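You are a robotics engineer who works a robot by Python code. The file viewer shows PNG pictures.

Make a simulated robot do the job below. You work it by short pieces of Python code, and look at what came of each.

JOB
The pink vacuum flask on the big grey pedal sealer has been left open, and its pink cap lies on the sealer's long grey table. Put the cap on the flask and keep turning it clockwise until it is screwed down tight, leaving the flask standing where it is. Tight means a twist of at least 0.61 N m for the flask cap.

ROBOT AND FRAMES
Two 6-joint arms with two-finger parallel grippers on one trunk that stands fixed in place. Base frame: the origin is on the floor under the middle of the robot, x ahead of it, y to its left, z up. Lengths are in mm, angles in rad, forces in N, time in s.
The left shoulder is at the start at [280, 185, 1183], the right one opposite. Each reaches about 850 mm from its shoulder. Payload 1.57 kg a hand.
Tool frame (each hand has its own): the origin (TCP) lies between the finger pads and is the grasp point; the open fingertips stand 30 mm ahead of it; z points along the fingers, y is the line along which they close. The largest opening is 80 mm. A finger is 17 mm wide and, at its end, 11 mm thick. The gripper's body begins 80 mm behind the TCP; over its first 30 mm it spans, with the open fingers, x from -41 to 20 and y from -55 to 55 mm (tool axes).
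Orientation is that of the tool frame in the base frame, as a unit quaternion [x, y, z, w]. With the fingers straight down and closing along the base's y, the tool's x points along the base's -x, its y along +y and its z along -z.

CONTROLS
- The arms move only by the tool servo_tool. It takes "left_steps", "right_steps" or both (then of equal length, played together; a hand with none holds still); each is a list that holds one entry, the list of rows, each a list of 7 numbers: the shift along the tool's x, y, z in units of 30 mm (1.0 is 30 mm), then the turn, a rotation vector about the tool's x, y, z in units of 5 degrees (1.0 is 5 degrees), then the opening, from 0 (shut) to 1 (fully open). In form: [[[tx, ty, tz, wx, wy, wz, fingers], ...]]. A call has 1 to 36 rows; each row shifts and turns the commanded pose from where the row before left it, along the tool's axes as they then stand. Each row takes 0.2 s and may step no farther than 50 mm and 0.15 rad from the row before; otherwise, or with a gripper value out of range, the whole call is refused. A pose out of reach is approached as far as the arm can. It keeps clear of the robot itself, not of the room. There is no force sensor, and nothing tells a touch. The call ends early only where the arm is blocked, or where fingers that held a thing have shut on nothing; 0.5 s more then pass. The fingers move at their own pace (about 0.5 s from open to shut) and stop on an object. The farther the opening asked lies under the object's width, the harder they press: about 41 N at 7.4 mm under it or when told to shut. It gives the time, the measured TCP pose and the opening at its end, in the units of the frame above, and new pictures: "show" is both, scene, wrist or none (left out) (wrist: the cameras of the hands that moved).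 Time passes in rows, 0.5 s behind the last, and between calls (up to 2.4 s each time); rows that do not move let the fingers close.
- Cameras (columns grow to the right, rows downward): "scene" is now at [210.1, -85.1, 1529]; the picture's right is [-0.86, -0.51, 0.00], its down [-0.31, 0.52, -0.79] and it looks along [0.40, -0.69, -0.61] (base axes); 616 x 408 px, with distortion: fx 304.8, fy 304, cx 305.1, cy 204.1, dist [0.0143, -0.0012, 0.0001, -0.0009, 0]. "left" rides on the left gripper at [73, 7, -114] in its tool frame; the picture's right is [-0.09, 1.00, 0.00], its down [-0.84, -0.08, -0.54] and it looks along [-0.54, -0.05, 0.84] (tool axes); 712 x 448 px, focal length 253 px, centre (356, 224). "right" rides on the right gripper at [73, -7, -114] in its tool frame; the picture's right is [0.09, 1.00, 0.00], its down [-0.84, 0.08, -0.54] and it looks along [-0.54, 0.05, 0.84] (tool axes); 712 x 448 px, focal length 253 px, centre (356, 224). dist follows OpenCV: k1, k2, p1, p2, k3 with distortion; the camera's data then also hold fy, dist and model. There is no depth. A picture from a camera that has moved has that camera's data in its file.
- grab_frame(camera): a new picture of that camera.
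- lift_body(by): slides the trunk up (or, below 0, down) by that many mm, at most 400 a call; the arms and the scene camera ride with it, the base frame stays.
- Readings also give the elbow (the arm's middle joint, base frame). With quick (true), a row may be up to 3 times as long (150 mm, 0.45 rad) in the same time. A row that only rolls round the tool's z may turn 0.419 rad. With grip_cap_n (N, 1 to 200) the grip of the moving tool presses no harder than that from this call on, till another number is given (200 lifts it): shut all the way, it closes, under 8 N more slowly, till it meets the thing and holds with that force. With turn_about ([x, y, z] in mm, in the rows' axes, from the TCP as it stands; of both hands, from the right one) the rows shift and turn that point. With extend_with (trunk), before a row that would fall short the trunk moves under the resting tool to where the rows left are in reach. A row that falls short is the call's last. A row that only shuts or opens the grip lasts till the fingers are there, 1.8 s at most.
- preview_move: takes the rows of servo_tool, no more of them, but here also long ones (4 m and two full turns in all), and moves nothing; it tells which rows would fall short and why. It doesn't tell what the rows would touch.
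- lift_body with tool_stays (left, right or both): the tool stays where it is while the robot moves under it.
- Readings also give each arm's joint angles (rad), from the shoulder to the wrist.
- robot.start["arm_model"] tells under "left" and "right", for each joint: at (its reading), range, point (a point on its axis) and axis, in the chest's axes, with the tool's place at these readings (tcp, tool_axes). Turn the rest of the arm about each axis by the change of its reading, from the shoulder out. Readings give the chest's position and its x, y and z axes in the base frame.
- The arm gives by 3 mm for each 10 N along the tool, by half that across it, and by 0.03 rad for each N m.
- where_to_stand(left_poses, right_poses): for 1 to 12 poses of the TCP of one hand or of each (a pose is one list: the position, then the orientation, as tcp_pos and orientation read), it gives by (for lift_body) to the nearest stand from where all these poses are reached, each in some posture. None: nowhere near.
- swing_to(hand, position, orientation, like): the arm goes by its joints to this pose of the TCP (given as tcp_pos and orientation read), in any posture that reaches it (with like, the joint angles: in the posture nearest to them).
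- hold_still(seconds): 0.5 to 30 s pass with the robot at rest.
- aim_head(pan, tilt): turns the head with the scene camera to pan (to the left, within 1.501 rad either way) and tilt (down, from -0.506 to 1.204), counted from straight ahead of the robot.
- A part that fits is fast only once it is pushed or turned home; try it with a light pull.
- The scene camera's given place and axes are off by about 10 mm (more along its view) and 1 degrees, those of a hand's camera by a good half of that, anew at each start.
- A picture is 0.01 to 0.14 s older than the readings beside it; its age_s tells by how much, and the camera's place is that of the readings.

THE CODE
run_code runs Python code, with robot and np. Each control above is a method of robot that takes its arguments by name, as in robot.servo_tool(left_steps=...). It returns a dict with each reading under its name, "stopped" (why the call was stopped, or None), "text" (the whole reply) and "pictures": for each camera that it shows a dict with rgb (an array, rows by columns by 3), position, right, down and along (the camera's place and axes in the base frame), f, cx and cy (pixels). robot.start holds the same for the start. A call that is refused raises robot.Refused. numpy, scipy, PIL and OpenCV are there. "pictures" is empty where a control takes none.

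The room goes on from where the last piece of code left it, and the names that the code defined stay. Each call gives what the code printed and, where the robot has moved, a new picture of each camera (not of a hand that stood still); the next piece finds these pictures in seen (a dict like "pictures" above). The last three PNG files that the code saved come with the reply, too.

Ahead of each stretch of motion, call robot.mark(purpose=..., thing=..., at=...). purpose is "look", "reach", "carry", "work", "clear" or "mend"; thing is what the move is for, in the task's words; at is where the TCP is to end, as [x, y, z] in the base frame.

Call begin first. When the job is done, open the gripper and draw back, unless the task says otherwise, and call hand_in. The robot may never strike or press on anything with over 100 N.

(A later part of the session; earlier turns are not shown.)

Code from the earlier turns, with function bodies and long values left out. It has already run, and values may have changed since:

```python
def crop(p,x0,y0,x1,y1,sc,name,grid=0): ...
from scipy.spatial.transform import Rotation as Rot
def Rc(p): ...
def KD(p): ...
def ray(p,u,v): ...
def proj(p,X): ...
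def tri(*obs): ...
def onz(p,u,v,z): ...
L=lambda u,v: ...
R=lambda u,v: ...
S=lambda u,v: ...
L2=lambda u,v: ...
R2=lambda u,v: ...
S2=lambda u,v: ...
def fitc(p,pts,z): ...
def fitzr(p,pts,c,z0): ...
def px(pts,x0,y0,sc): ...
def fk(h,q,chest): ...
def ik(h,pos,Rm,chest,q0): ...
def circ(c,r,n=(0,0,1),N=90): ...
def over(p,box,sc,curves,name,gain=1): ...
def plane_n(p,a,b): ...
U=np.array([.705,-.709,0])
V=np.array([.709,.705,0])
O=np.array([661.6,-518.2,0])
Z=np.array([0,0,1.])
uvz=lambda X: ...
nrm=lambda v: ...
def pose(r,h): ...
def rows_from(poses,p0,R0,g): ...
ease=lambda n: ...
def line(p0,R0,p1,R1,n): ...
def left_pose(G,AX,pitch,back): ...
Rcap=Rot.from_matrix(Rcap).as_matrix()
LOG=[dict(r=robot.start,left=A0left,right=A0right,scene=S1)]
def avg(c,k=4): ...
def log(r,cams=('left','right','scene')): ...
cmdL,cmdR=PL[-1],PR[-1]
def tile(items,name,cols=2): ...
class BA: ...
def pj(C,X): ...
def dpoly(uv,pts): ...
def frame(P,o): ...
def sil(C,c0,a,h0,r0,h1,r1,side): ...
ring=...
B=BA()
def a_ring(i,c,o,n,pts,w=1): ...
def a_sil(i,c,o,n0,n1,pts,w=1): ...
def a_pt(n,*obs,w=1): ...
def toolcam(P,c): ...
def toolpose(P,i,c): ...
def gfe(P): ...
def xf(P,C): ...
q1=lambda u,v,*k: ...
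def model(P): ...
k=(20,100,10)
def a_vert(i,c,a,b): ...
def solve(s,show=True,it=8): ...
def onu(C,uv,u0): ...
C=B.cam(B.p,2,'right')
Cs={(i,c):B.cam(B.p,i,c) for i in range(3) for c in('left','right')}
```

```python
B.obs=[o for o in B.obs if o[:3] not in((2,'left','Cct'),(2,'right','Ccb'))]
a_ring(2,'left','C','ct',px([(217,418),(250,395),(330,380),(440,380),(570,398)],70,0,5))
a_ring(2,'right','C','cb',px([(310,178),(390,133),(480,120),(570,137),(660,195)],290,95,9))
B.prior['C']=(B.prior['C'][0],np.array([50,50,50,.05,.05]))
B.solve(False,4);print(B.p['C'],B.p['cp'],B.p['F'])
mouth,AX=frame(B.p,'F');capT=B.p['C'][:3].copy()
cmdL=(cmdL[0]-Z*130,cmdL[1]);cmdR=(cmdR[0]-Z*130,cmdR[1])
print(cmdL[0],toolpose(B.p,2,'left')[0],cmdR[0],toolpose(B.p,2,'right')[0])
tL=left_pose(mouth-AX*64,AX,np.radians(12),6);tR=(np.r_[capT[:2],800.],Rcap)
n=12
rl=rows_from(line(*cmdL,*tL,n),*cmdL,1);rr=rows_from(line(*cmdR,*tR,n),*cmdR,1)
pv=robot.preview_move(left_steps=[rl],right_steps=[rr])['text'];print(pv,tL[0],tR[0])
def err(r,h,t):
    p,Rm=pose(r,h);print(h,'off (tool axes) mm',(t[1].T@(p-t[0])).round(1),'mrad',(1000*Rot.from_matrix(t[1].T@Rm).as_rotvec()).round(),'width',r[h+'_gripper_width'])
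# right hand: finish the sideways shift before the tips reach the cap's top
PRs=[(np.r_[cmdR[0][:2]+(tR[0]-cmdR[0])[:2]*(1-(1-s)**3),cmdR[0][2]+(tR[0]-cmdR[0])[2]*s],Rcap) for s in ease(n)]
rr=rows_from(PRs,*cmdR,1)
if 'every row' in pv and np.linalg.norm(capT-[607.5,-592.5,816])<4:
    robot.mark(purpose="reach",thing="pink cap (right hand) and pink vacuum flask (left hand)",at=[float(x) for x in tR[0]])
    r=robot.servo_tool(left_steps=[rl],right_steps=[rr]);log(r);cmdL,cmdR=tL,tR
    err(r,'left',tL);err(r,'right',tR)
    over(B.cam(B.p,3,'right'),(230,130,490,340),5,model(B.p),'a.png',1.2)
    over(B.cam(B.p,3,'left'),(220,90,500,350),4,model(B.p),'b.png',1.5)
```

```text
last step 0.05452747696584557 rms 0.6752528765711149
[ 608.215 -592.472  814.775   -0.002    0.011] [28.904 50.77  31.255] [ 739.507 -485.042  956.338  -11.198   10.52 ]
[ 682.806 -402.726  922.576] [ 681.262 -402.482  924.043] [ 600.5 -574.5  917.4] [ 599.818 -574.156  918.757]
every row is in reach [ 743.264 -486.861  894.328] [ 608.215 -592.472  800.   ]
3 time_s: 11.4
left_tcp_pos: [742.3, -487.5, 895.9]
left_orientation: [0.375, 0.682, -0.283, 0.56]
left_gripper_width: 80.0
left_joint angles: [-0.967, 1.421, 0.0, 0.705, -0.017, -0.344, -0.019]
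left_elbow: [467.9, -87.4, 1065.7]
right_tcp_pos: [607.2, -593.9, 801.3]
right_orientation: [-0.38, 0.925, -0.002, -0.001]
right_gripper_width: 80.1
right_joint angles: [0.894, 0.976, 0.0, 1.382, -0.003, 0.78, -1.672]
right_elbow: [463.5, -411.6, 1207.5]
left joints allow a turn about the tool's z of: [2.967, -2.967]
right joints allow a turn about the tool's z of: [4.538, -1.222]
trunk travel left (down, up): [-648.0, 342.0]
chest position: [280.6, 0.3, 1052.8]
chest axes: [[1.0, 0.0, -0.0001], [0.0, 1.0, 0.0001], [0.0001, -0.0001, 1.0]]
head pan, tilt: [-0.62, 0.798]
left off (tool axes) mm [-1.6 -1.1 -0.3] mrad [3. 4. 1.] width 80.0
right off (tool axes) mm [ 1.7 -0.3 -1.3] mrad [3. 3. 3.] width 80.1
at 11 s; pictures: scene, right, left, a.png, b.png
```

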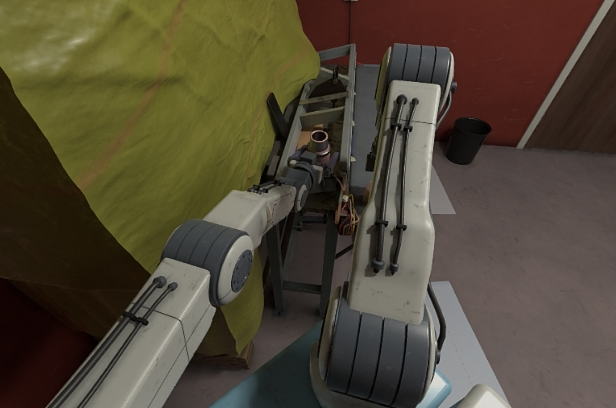

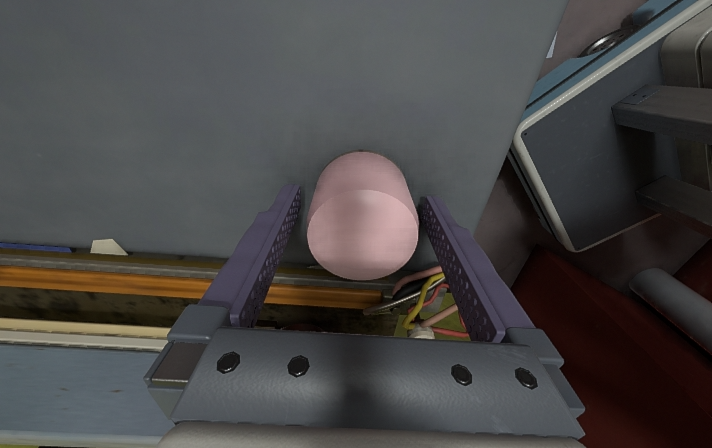

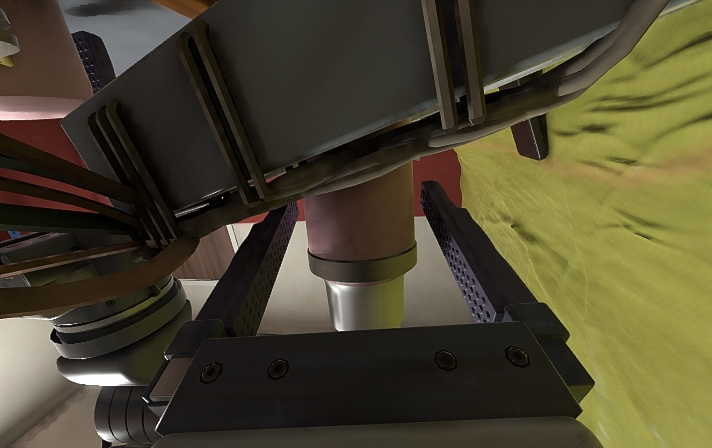

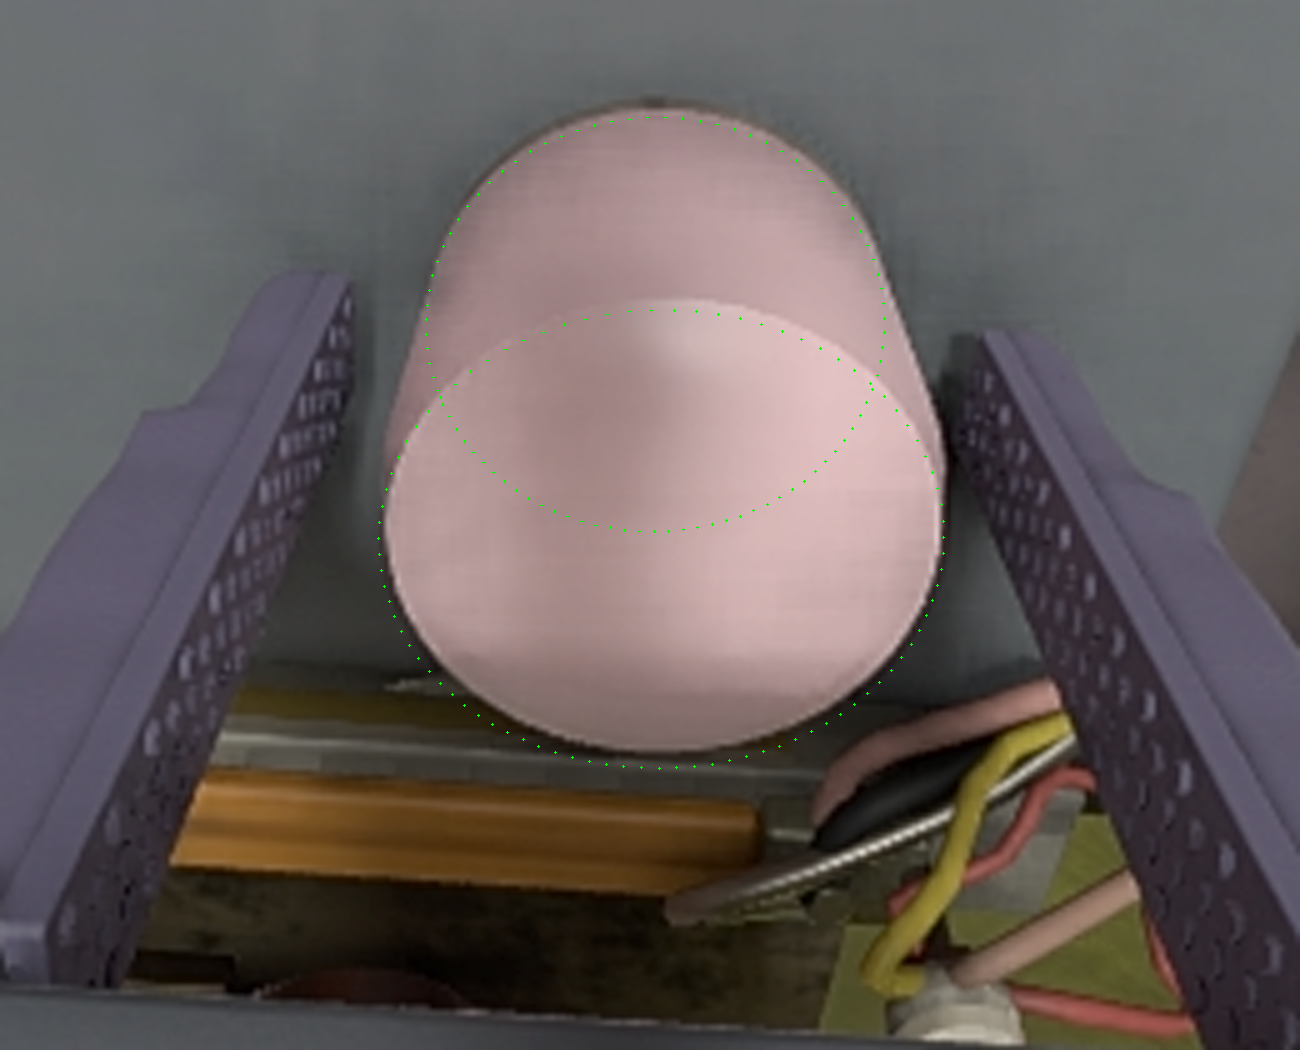

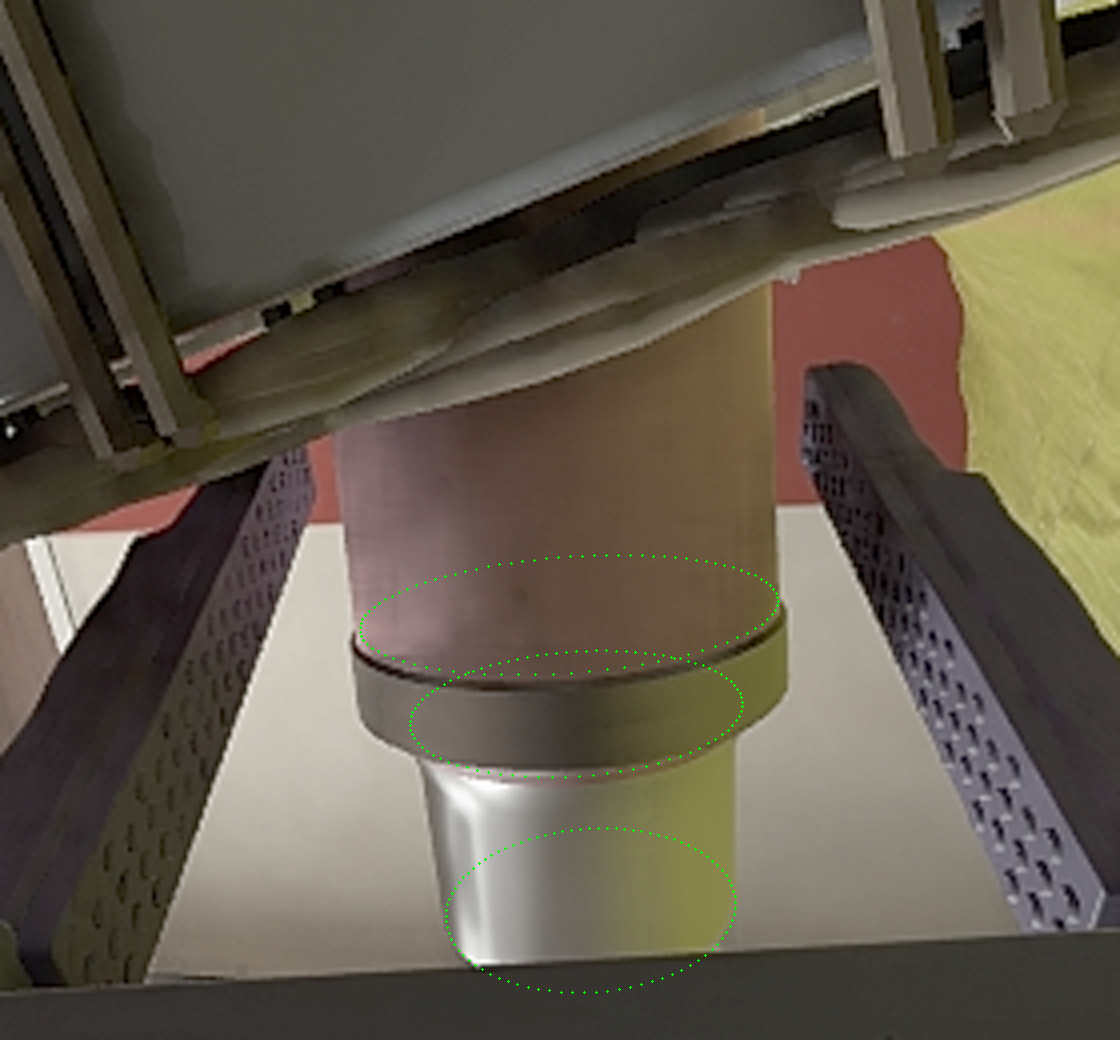

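```python
k=(230,130,5)
a_ring(3,'right','C','ct',px([(385,520),(440,395),(530,330),(680,298),(800,330),(890,405),(940,515),(895,640),(790,720),(660,750),(520,715),(420,630)],*k))
a_ring(3,'right','C','cb',px([(460,215),(540,140),(655,108),(770,140),(850,215)],*k),.6)
a_sil(3,'right','C','cb','cm',px([(425,305),(398,400)],*k));a_sil(3,'right','C','cb','cm',px([(890,295),(928,400)],*k))
k=(220,90,4)
a_sil(3,'left','F','b0','b1',px([(333,440),(353,620)],*k));a_sil(3,'left','F','b0','b1',px([(763,115),(770,290),(780,585)],*k))
a_ring(3,'left','F','bb',px([(390,668),(470,683),(560,682),(660,667),(740,640)],*k))
a_sil(3,'left','F','mo','nb',px([(426,810),(442,905)],*k));a_sil(3,'left','F','mo','nb',px([(735,780),(735,890)],*k))
B.solve(True,4)
def intool(i,c,o,h=0):
    t,Rm=toolpose(B.p,i,c);c0,a=frame(B.p,o);return Rm.T@(c0+a*h-t),Rm.T@a
print(intool(3,'right','C'),intool(3,'left','F',-63))
print(toolpose(B.p,3,'right')[0],toolpose(B.p,3,'left')[0])
```

```text
last step 0.13638093695675518 rms 0.7447386324954303
mleft [-3.63  1.39 -5.94  0.53 16.29 -4.66] +- [0.1 0.3 0.5 1.6 1.2 1.1]
mright [-2.94 -1.25 -6.17  3.77  1.83 -1.86] +- [0.3 0.4 0.5 1.6 1.8 1.4]
mscene [ 1.43  5.56 -8.65  6.69 23.15 13.3 ] +- [4.1 4.2 7.2 5.1 4.8 5.3]
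F [ 739.43 -484.88  956.37  -11.19   10.54] +- [0.4 0.4 0.4 0.2 0.2]
C [ 607.96 -592.6   814.23    0.      0.01] +- [0.4 0.4 0.5 0.  0. ]
rm [22.52 18.24] +- [0.1 0.2]
nb [-32.79  24.47] +- [0.3 0.2]
bb [-48.17  30.32] +- [0.2 0.3]
rb [30.76] +- [0.1]
cp [28.87 51.5  31.23] +- [0.1 0.7 0.1]
tip [ 8.35 40.92 29.94] +- [0.1 0.2 0.4]
scr [ 18.66  18.91  34.52 -89.07] +- [1.2 0.4 0.7 0.7]
rail [ 665.51 -522.78  873.37] +- [0.7 0.7 0.9]
knob [ 633.21 -495.78  813.25] +- [0.6 0.9 0.7]
loop [ 610.49 -463.95  868.43] +- [0.9 1.7 1. ]
tape [ 646.8  -540.06  758.87] +- [1.5 1.3 3.9]
sock [ 1789.35 -1576.35   983.43] +- [28.4 30.1  6. ]
paper [  427.61 -1080.73    73.65] +- [ 2.3  7.9 10.8]
far [ 1377.54 -1229.73   876.62] +- [9.4 9.8 4.3]
strend [ 753.91 -387.84  825.28] +- [1.6 1.2 0.9]
[(2, 'r', 'Ccbcm', 1.2), (2, 'l', 'vert', 1.2), (2, 'l', 'Cct', 1.0), (3, 'r', 'Cct', 1.1)]
(array([ -0.76 ,  -0.906, -11.876]), array([ 0.002, -0.002, -1.   ])) (array([-0.168,  0.329,  5.36 ]), array([-0.935, -0.   , -0.356]))
[ 606.774 -592.528  802.353] [ 743.154 -487.269  895.069]
at 11 s; pictures: none, as the robot has not moved
```

```python
g=np.array([73,68,64,60,55,48,40])/80
tR=(cmdR[0]+cmdR[1]@np.array([-.8,-.9,1.]),cmdR[1])
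robot.mark(purpose="reach",thing="pink cap (right hand) and pink vacuum flask (left hand)",at=[float(x) for x in tR[0]])
r=robot.servo_tool(left_steps=[[[0,0,0,0,0,0,float(x)] for x in g]],right_steps=[rows_from(line(*cmdR,*tR,2)+[tR]*5,*cmdR,g)]);log(r);cmdR=tR
err(r,'left',cmdL);err(r,'right',cmdR)
over(B.cam(B.p,4,'right'),(230,130,490,340),5,model(B.p),'a.png',1.2)
over(B.cam(B.p,4,'left'),(220,90,500,350),4,model(B.p),'b.png',1.5)
```

```text
4 time_s: 13.8
left_tcp_pos: [743.0, -487.7, 896.8]
left_orientation: [0.372, 0.681, -0.281, 0.565]
left_gripper_width: 61.8
left_joint angles: [-0.969, 1.422, 0.0, 0.714, 0.012, -0.36, -0.049]
left_elbow: [469.9, -87.0, 1066.5]
right_tcp_pos: [609.3, -592.9, 799.9]
right_orientation: [-0.38, 0.925, -0.001, -0.002]
right_gripper_width: 61.8
right_joint angles: [0.892, 0.979, 0.0, 1.382, -0.003, 0.778, -1.67]
right_elbow: [462.9, -411.2, 1208.1]
left joints allow a turn about the tool's z of: [2.967, -2.967]
right joints allow a turn about the tool's z of: [4.538, -1.222]
trunk travel left (down, up): [-648.0, 342.0]
chest position: [280.7, 0.2, 1052.7]
chest axes: [[1.0, 0.0, -0.0001], [0.0, 1.0, 0.0002], [0.0001, -0.0002, 1.0]]
head pan, tilt: [-0.62, 0.798]
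left off (tool axes) mm [-2.6 -0.6  0. ] mrad [-7. -4.  3.] width 61.8
right off (tool axes) mm [ 0.3 -0.2 -0.9] mrad [0. 4. 3.] width 61.8
at 14 s; pictures: scene, right, left, a.png, b.png
```

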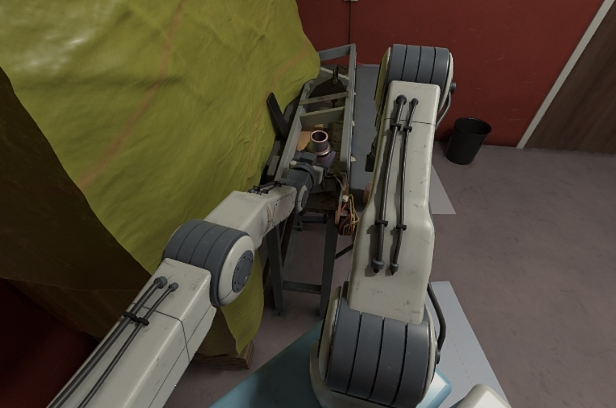

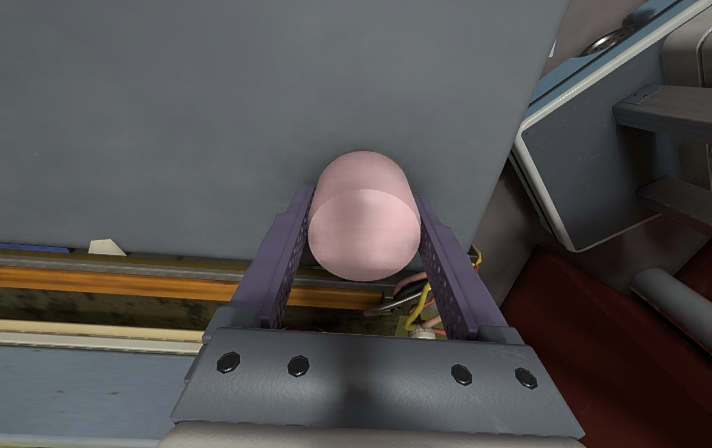

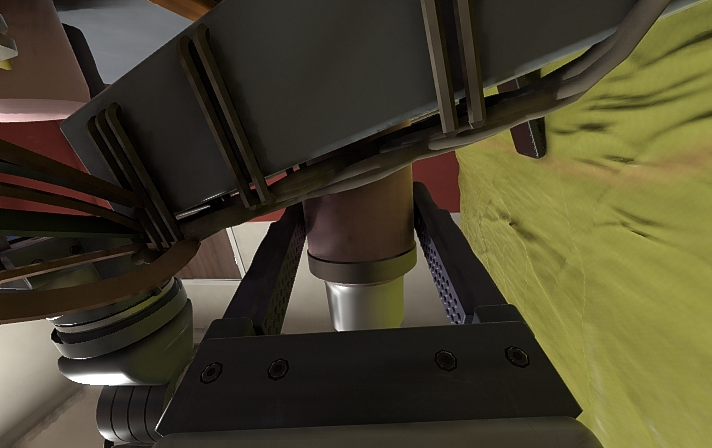

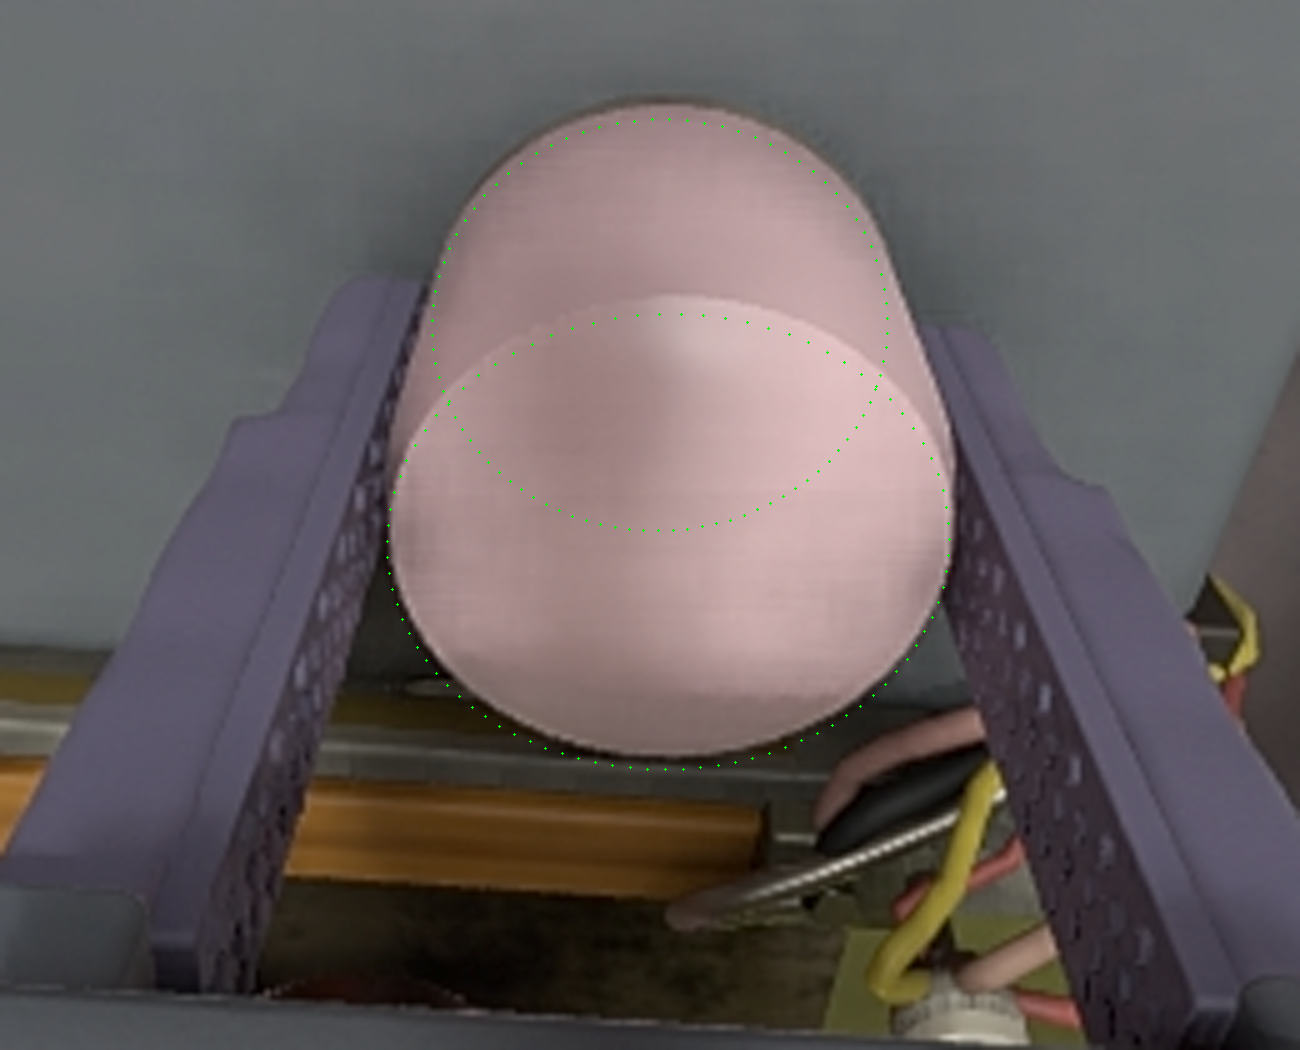

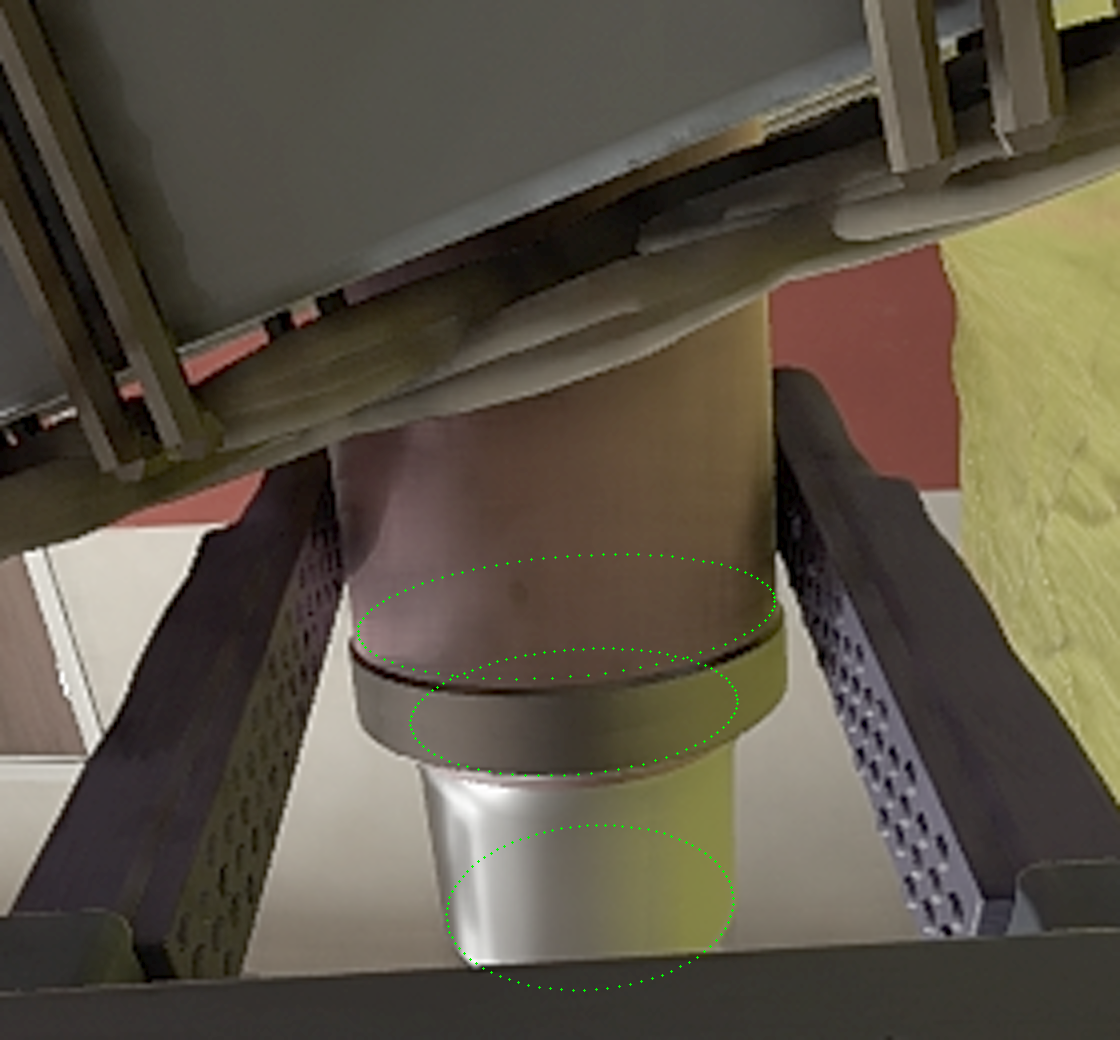

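```python
mouth,AX=frame(B.p,'F');ch=np.array(r['chest position'])
def Rtool(phi):
    z=-AX;x=nrm(-V-(-V@z)*z);R0=np.array([x,np.cross(z,x),z]).T
    return R0@Rot.from_rotvec([0,0,phi]).as_matrix()
hov=mouth+AX*(42+16)
for phi in(-1.3,-1.45,-1.6):print(phi,ik('right',hov,Rtool(phi),ch,[.6,.6,0,1.2,0,1.2,-2.7]))
q,e=ik('right',hov,Rtool(-1.3),ch,[.6,.6,0,1.2,0,1.2,-2.7]);phi0=-1.3+(-2.80-q[6]);print(phi0)
n=20;c4=[cmdR[0],cmdR[0]+Z*230,hov+AX*75-V*30,hov];w=Rot.from_matrix(cmdR[1].T@Rtool(phi0)).as_rotvec()
tt=np.linspace(0,1,400)[:,None];bz=(1-tt)**3*c4[0]+3*(1-tt)**2*tt*c4[1]+3*(1-tt)*tt**2*c4[2]+tt**3*c4[3]
al=np.r_[0,np.cumsum(np.linalg.norm(np.diff(bz,axis=0),axis=1))];PR=[]
for s in ease(n):
    p=np.array([np.interp(s*al[-1],al,bz[:,j]) for j in range(3)]);sr=np.clip((s-.06)/.94,0,1)
    PR.append((p,cmdR[1]@Rot.from_rotvec(w*sr).as_matrix()))
print(np.array([uvz(p+Rm[:,2]*45) for p,Rm in PR]).round().tolist())
rr=rows_from(PR,*cmdR,.5);print(np.linalg.norm(np.array(rr)[:,3:6],axis=1).max()*5/57.3,np.linalg.norm(np.array(rr)[:,:3],axis=1).max()*30)
print(robot.preview_move(right_steps=[rr])['text'])
```

```text
-1.3 (array([ 0.565,  0.619,  0.   ,  1.292, -0.033,  1.081, -2.634]), np.float64(3.0818575749538175e-13))
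-1.45 (array([ 0.565,  0.619,  0.   ,  1.292, -0.033,  1.081, -2.784]), np.float64(2.7544711072809866e-12))
-1.6 (array([ 0.565,  0.619,  0.   ,  1.292, -0.033,  1.081, -2.934]), np.float64(1.7472291828897954e-13))
-1.4658219130386854
[[16.0, -89.0, 756.0], [16.0, -89.0, 763.0], [16.0, -89.0, 773.0], [16.0, -89.0, 788.0], [16.0, -87.0, 806.0], [17.0, -85.0, 827.0], [17.0, -81.0, 850.0], [17.0, -75.0, 875.0], [18.0, -66.0, 901.0], [18.0, -55.0, 926.0], [19.0, -41.0, 950.0], [19.0, -23.0, 971.0], [20.0, -3.0, 987.0], [21.0, 18.0, 997.0], [23.0, 39.0, 999.0], [24.0, 57.0, 994.0], [26.0, 68.0, 985.0], [28.0, 75.0, 977.0], [29.0, 78.0, 971.0], [29.0, 79.0, 969.0]]
0.12252958621164951 27.700907703557853
every row is in reach
at 14 s; pictures: scene
```

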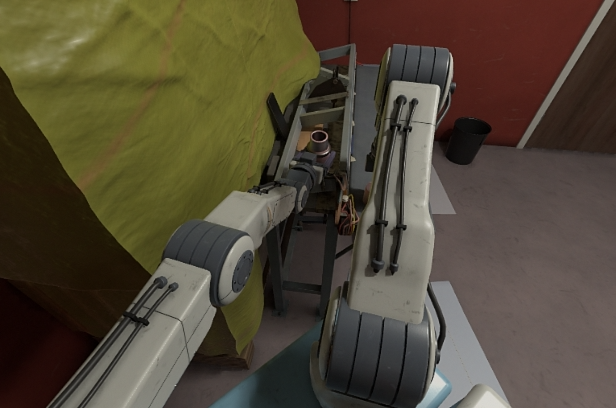

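```python
robot.mark(purpose="carry",thing="pink cap",at=[float(x) for x in hov])
r=robot.servo_tool(right_steps=[rr]);log(r);cmdR=PR[-1]
err(r,'left',cmdL);err(r,'right',cmdR)
def capmodel(i):
    t,Rm=toolpose(B.p,i,'right');z=Rm[:,2];return [circ(t-13*z,28.9,z),circ(t+39*z,31.2,z)]
over(B.cam(B.p,5,'right'),(270,100,460,300),6,model(B.p)[:4]+capmodel(5),'a.png',1.2)
over(B.cam(B.p,5,'left'),(280,220,450,350),7,model(B.p)[:4]+capmodel(5),'b.png',1.5)
over(B.cam(B.p,5,'scene'),(270,70,370,180),10,model(B.p)[:3]+capmodel(5),'c.png',1.5)
```

```text
5 time_s: 18.2
left_tcp_pos: [742.9, -487.6, 896.8]
left_orientation: [0.373, 0.681, -0.282, 0.563]
left_gripper_width: 61.8
left_joint angles: [-0.969, 1.421, 0.0, 0.716, 0.01, -0.358, -0.045]
left_elbow: [469.9, -87.0, 1066.5]
right_tcp_pos: [732.2, -478.5, 1013.5]
right_orientation: [0.9, -0.429, 0.072, 0.022]
right_gripper_width: 61.8
right_joint angles: [0.564, 0.618, 0.0, 1.293, -0.033, 1.082, -2.8]
right_elbow: [466.1, -304.1, 1301.8]
right joints allow a turn about the tool's z of: [5.76, -0.175]
trunk travel left (down, up): [-648.0, 342.0]
chest position: [280.7, 0.2, 1052.7]
chest axes: [[1.0, 0.0, -0.0002], [0.0, 1.0, 0.0002], [0.0002, -0.0002, 1.0]]
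head pan, tilt: [-0.62, 0.798]
left off (tool axes) mm [-2.5 -0.6 -0.1] mrad [-3. -1.  2.] width 61.8
right off (tool axes) mm [-0.8  0.4  0.1] mrad [ 2. -2. -3.] width 61.8
at 18 s; pictures: scene, right, a.png, b.png, c.png
```

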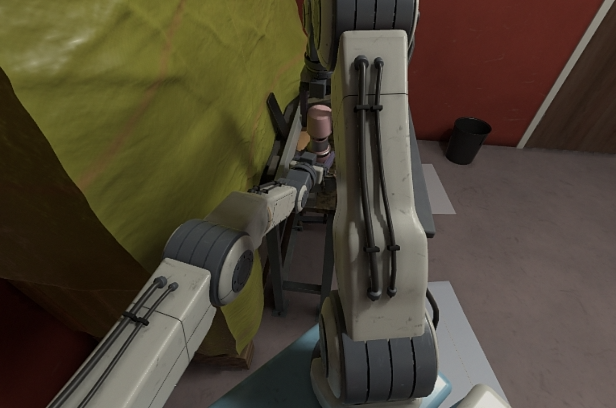

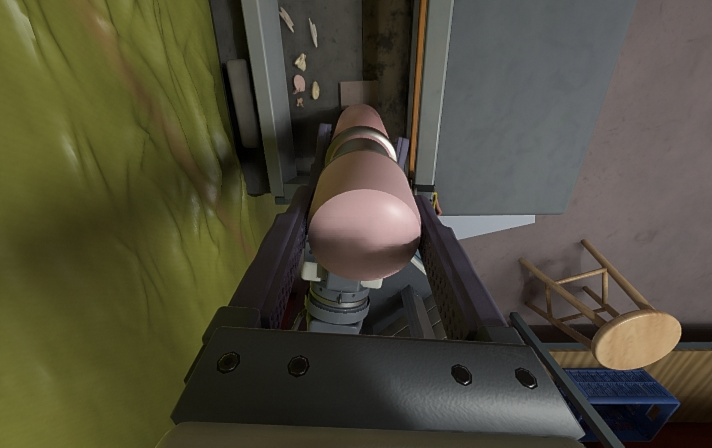

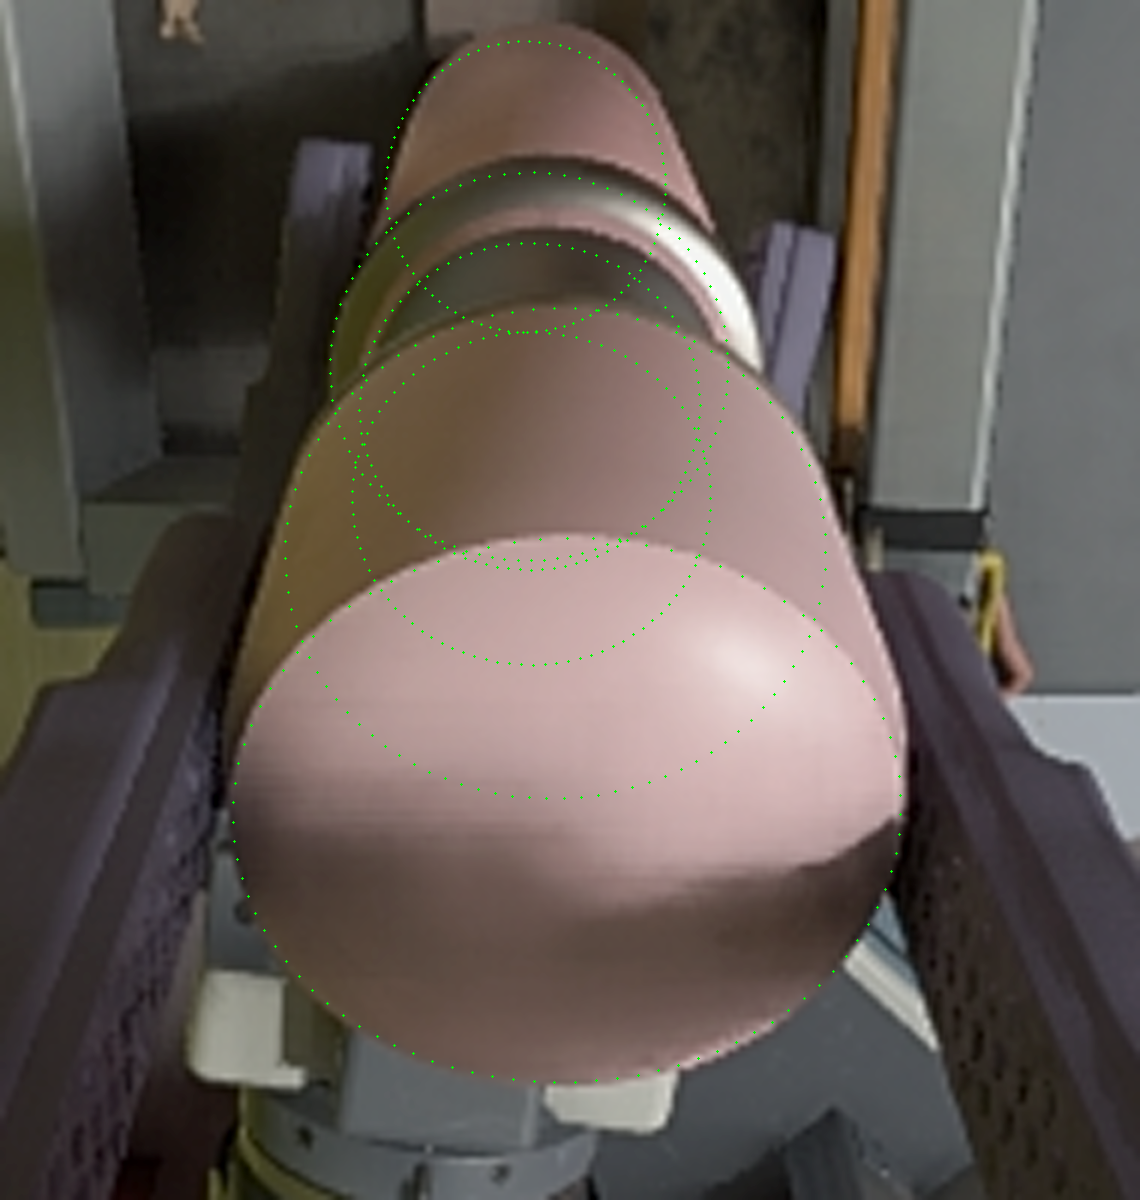

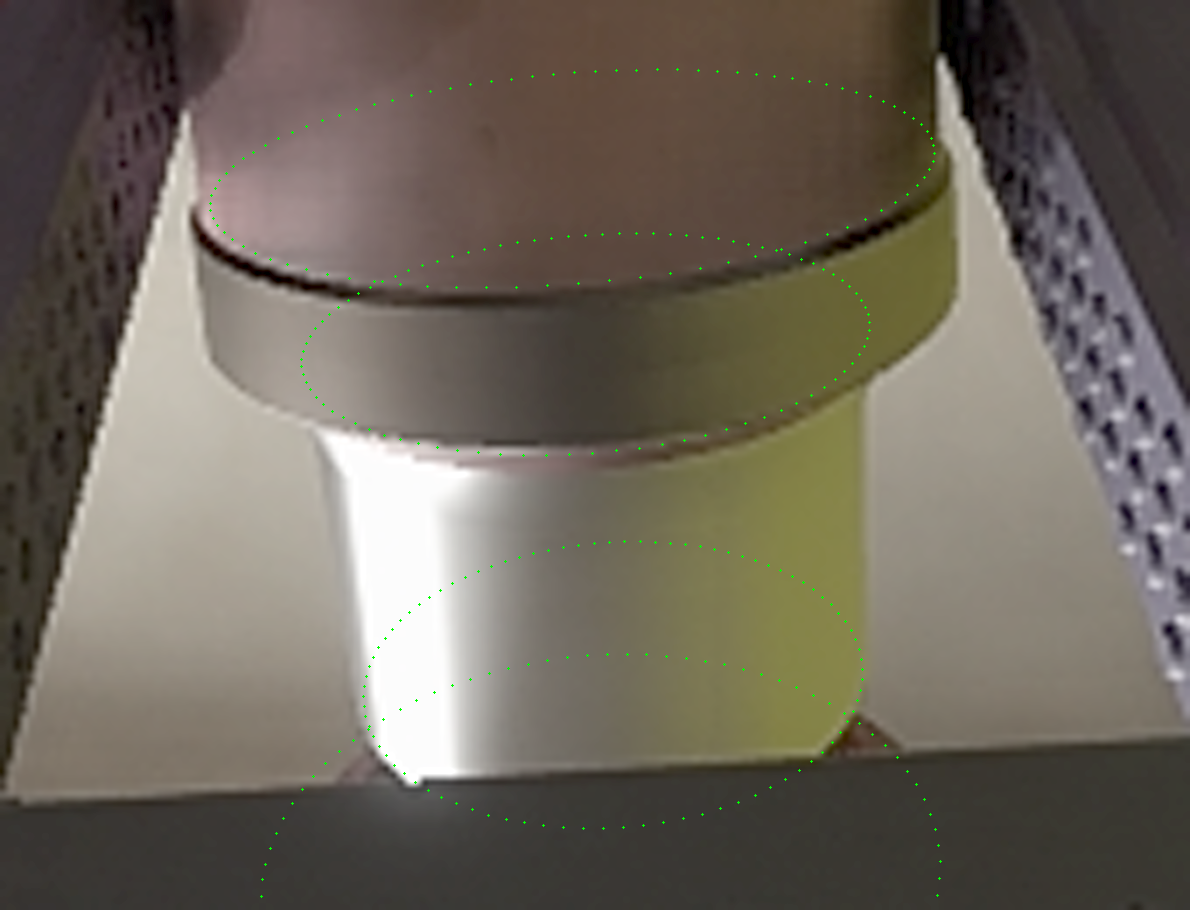

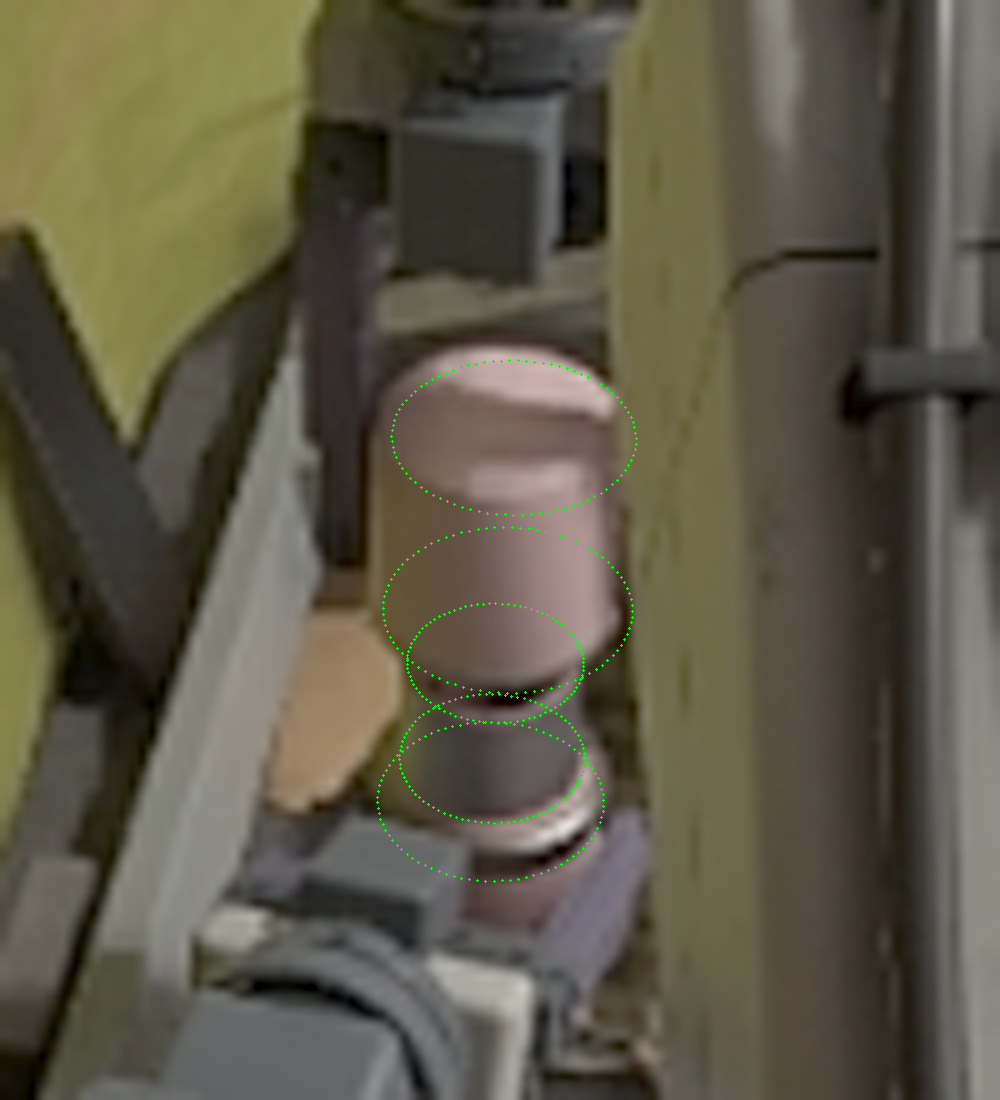

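```python
_fr=frame
def frame(P,o):
    if o[0]=='H':
        t,Rm=toolpose(P,int(o[1:]),'right');h=P['H'];return t+Rm@h[:3],Rm@nrm([h[3]/100,h[4]/100,-1])
    f=P[o] if o in('F','C') else P['F']+P[o]
    return f[:3],nrm([f[3]/100,f[4]/100,1])
for k_ in B.prior:
    if k_[0]=='d':B.prior[k_]=(B.prior[k_][0],np.array([1.]*3+[2.]*3))
def add(s,i,c,name,f,w=1):
    s.var(f'd{i}{c}',np.zeros(6),[1.]*3+[2.]*3);s.obs.append((i,c,name,f,w))
BA.add=add
B.var('H',[0,0,-13,0,0],[2,.3,3,.6,.3]);B.var('G',[0,0,0,0,0],[1,1,.5,.6,.6]);B.var('bt',[-38,31.7]);B.var('nr',[23.])
ring['bt']=lambda P:P['bt'];ring['nk']=lambda P:(-25,P['nr'][0])
B.obs=[o for o in B.obs if o[2]!='Fmonb' and o[:3]!=(3,'left','Fbb')]
k=(220,0,4);a_sil(2,'left','F','mo','nk',px([(475,790),(487,875)],*k));a_sil(2,'left','F','mo','nk',px([(674,775),(675,865)],*k))
k=(220,90,4);a_sil(3,'left','F','mo','nk',px([(426,810),(442,905)],*k));a_sil(3,'left','F','mo','nk',px([(735,780),(735,890)],*k))
a_ring(3,'left','F','bb',px([(352,642),(390,672),(470,688),(560,686),(660,671),(740,645),(786,612)],*k))
k=(280,220,7)
a_ring(5,'left','G','bb',px([(191,218),(240,262),(340,297),(480,308),(620,300),(780,272),(900,225),(952,168)],*k))
a_ring(5,'left','G','bt',px([(209,352),(300,418),(450,445),(600,442),(900,360),(958,295)],*k))
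a_ring(5,'left','G','nb',px([(450,466),(560,472),(680,460),(790,428)],*k))
a_sil(5,'left','G','mo','nk',px([(330,510),(360,700)],*k));a_sil(5,'left','G','mo','nk',px([(866,460),(865,650)],*k))
a_ring(5,'left','G','mo',px([(375,745),(400,777),(850,718),(822,750)],*k))
a_sil(5,'left','G','b0','b1',px([(190,130),(197,190)],*k));a_sil(5,'left','G','b0','b1',px([(938,75),(940,135)],*k))
k=(270,100,6)
a_ring(5,'right','G','bb',px([(400,212),(470,170),(550,156),(630,174),(700,220)],*k))
a_ring(5,'right','G','nb',px([(390,315),(450,255),(550,228),(650,257),(705,318)],*k))
a_sil(5,'right','G','b0','b1',px([(412,125),(388,205)],*k));a_sil(5,'right','G','b0','b1',px([(668,115),(710,210)],*k))
a_ring(5,'right','H5','ct',px([(233,800),(290,658),(420,565),(570,533),(720,562),(850,660),(903,790),(860,938),(730,1050),(570,1086),(420,1052),(290,960)],*k))
a_ring(5,'right','H5','cb',px([(330,412),(430,332),(560,302),(690,332),(780,405)],*k))
a_sil(5,'right','H5','cb','cm',px([(832,505),(885,640)],*k));a_sil(5,'right','H5','cb','cm',px([(285,505),(240,650)],*k))
a_ring(5,'left','H5','cb',px([(338,782),(365,750),(860,713),(900,748)],280,220,7))
k=(270,70,10)
a_ring(5,'scene','H5','ct',px([(395,380),(440,352),(500,344),(560,355),(605,390)],*k),.7)
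a_ring(5,'scene','H5','cb',px([(375,622),(420,665),(495,683),(560,668),(605,635)],*k),.7)
a_ring(5,'scene','G','bb',px([(500,878),(560,862),(598,830)],*k),.7)
a_ring(5,'scene','G','nb',px([(450,815),(500,820),(550,808),(585,770)],*k),.7)
a_ring(5,'scene','G','mo',px([(440,708),(495,718),(550,705),(580,675)],*k),.7)
B.solve(True,5)
for o,h in(('G',0),('G',-36),('H5',0),('H5',-52)):print(o,h,intool(5,'right',o,h))
t,Rm=toolpose(B.p,5,'right');print(t,cmdR[1].T@(t-cmdR[0]),Rot.from_matrix(cmdR[1].T@Rm).as_rotvec())
def fm(o): 
    c0,a=frame(B.p,o);return [circ(c0+a*ring[n_](B.p)[0],ring[n_](B.p)[1],a) for n_ in (('ct','cb') if o[0] in 'HK' else ('mo','nb','bt','bb'))]
over(B.cam(B.p,5,'right'),(310,70,420,180),10,fm('G')+fm('H5'),'a.png',1.4)
```

```text
last step 0.02333302126094259 rms 0.7453893928889157
mleft [-3.69  1.17 -5.07 -0.11 16.47 -5.36] +- [0.1 0.4 0.6 1.7 1.2 1.2]
mright [-2.58 -1.48 -5.31  3.01 -0.35 -0.68] +- [0.3 0.4 0.6 1.7 1.9 1.5]
mscene [ 3.29  8.3   1.94 11.02 22.42 15.4 ] +- [3.7 4.  4.9 5.  4.8 5. ]
F [ 739.6  -485.38  955.99  -11.27   10.73] +- [0.5 0.5 0.5 0.2 0.2]
C [ 608.22 -592.79  814.49   -0.      0.01] +- [0.5 0.5 0.6 0.  0. ]
rm [22.54 18.24] +- [0.1 0.2]
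nb [-32.01  25.46] +- [0.2 0.2]
bb [-47.34  31.46] +- [0.2 0.1]
rb [30.72] +- [0.1]
cp [28.78 52.01 31.15] +- [0.1 0.5 0.1]
tip [ 8.32 40.72 29.99] +- [0.1 0.2 0.4]
scr [ 19.36  18.58  33.92 -88.79] +- [1.1 0.4 0.7 0.7]
rail [ 665.74 -523.22  873.16] +- [0.8 0.8 1. ]
knob [ 633.63 -496.38  813.48] +- [0.7 1.  0.8]
loop [ 610.97 -464.62  868.55] +- [0.9 1.8 1. ]
tape [ 647.2  -540.45  758.77] +- [1.6 1.3 3.9]
sock [ 1796.56 -1584.61   982.19] +- [29.7 31.3  6.3]
paper [  427.9  -1081.46    74.38] +- [ 2.4  8.4 11.5]
far [ 1381.85 -1234.94   875.13] +- [10.  10.5  4.6]
strend [ 754.01 -388.53  825.64] +- [1.6 1.2 0.9]
H [  0.6    0.03 -13.34  -0.16   0.02] +- [0.3 0.1 0.5 0.3 0.2]
G [-0.37 -0.13  0.13  0.39 -0.19] +- [0.7 0.7 0.4 0.3 0.4]
bt [-37.24  31.85] +- [0.3 0.2]
nr [23.75] +- [0.2]
[(1, 'r', 'Fbb', 1.1), (2, 'r', 'Cct', 0.9), (2, 'r', 'Ccbcm', 1.2), (2, 'l', 'vert', 1.2), (2, 'l', 'Cct', 1.0), (3, 'r', 'Cct', 1.0)]
G 0 (array([ 1.364, -0.357, 57.481]), array([-0.001, -0.002, -1.   ]))
G -36 (array([ 1.397, -0.27 , 93.481]), array([-0.001, -0.002, -1.   ]))
H5 0 (array([  0.595,   0.032, -13.34 ]), array([-0.002,  0.   , -1.   ]))
H5 -52 (array([ 0.679,  0.023, 38.66 ]), array([-0.002,  0.   , -1.   ]))
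[ 731.849 -478.823 1012.754] [-0.87   0.92   0.802] [ 0.    -0.003  0.001]
at 18 s; pictures: a.png
```

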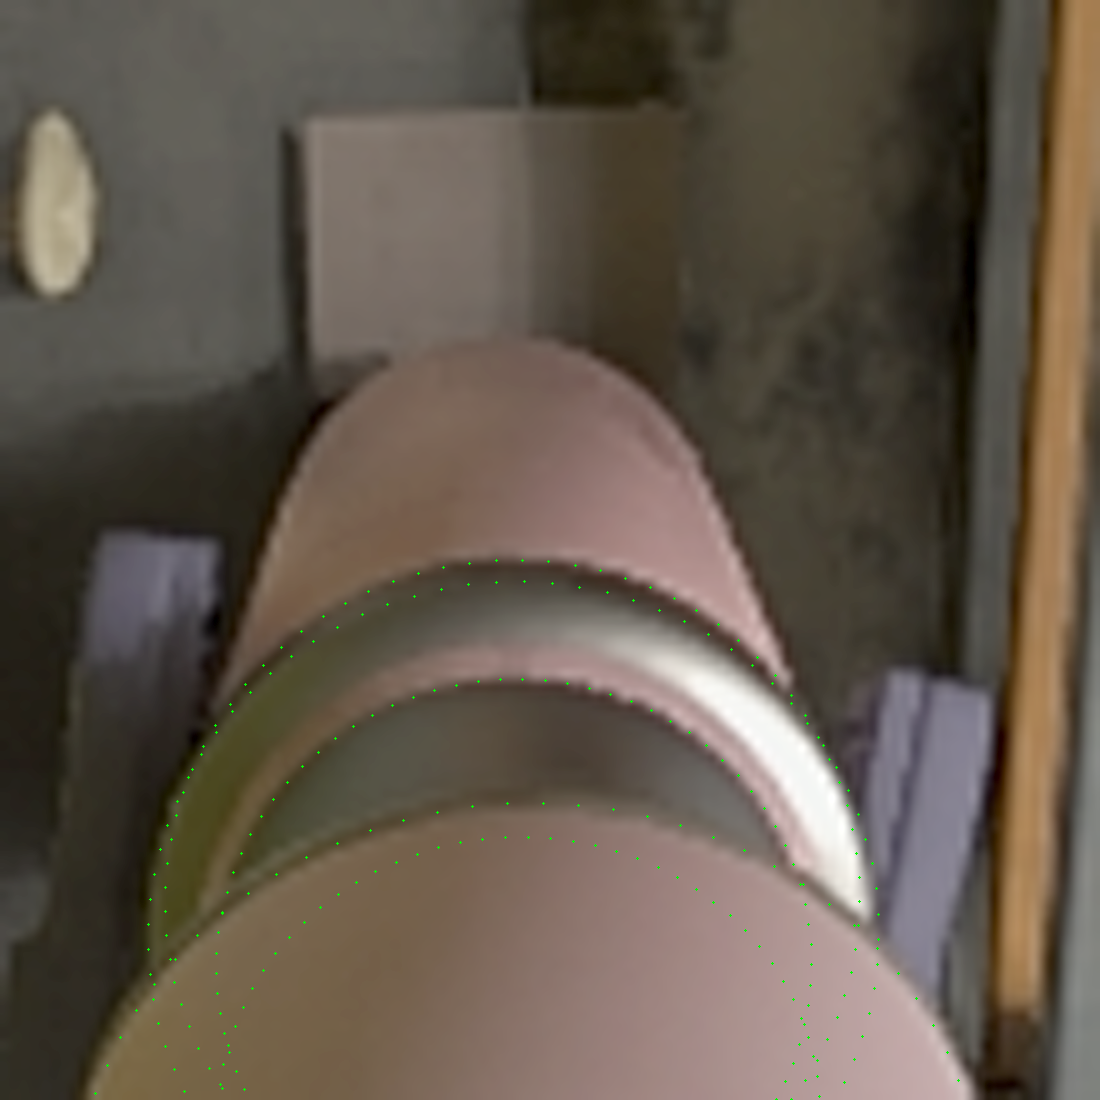

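```python
tR=(cmdR[0]+cmdR[1]@np.array([.6,-.3,38.]),cmdR[1])
robot.mark(purpose="carry",thing="pink cap",at=[float(x) for x in tR[0]])
r=robot.servo_tool(right_steps=[rows_from(line(*cmdR,*tR,9),*cmdR,.5)]);log(r);cmdR=tR
err(r,'left',cmdL);err(r,'right',cmdR)
def look(i=None,ov=True):
    i=len(LOG)-1 if i is None else i
    over(B.cam(B.p,i,'right'),(270,90,460,290),5,[],'a.png',1.2)
    over(B.cam(B.p,i,'left'),(280,220,450,350),7,(fm('G')+fm(f'H{i}')) if ov else [],'b.png',1.5)
    over(B.cam(B.p,i,'scene'),(270,70,370,180),7,[],'c.png',1.5)
look()
```

```text
6 time_s: 20.5
left_tcp_pos: [742.9, -487.6, 896.8]
left_orientation: [0.373, 0.681, -0.282, 0.563]
left_gripper_width: 61.8
left_joint angles: [-0.969, 1.421, 0.0, 0.716, 0.01, -0.358, -0.047]
left_elbow: [467.4, -84.8, 1068.4]
right_tcp_pos: [738.0, -484.1, 976.5]
right_orientation: [0.9, -0.429, 0.072, 0.022]
right_gripper_width: 61.8
right_joint angles: [0.567, 0.674, 0.0, 1.325, -0.033, 0.995, -2.8]
right_elbow: [474.4, -310.9, 1290.0]
right joints allow a turn about the tool's z of: [5.76, -0.175]
trunk travel left (down, up): [-648.0, 342.0]
chest position: [280.7, 0.2, 1052.7]
chest axes: [[1.0, 0.0, -0.0002], [0.0, 1.0, 0.0002], [0.0002, -0.0002, 1.0]]
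head pan, tilt: [-0.62, 0.798]
left off (tool axes) mm [-2.5 -0.6 -0.1] mrad [-3. -1.  2.] width 61.8
right off (tool axes) mm [ 0.9  0.5 -0.1] mrad [ 2. -2. -3.] width 61.8
at 21 s; pictures: scene, right, a.png, b.png, c.png
```

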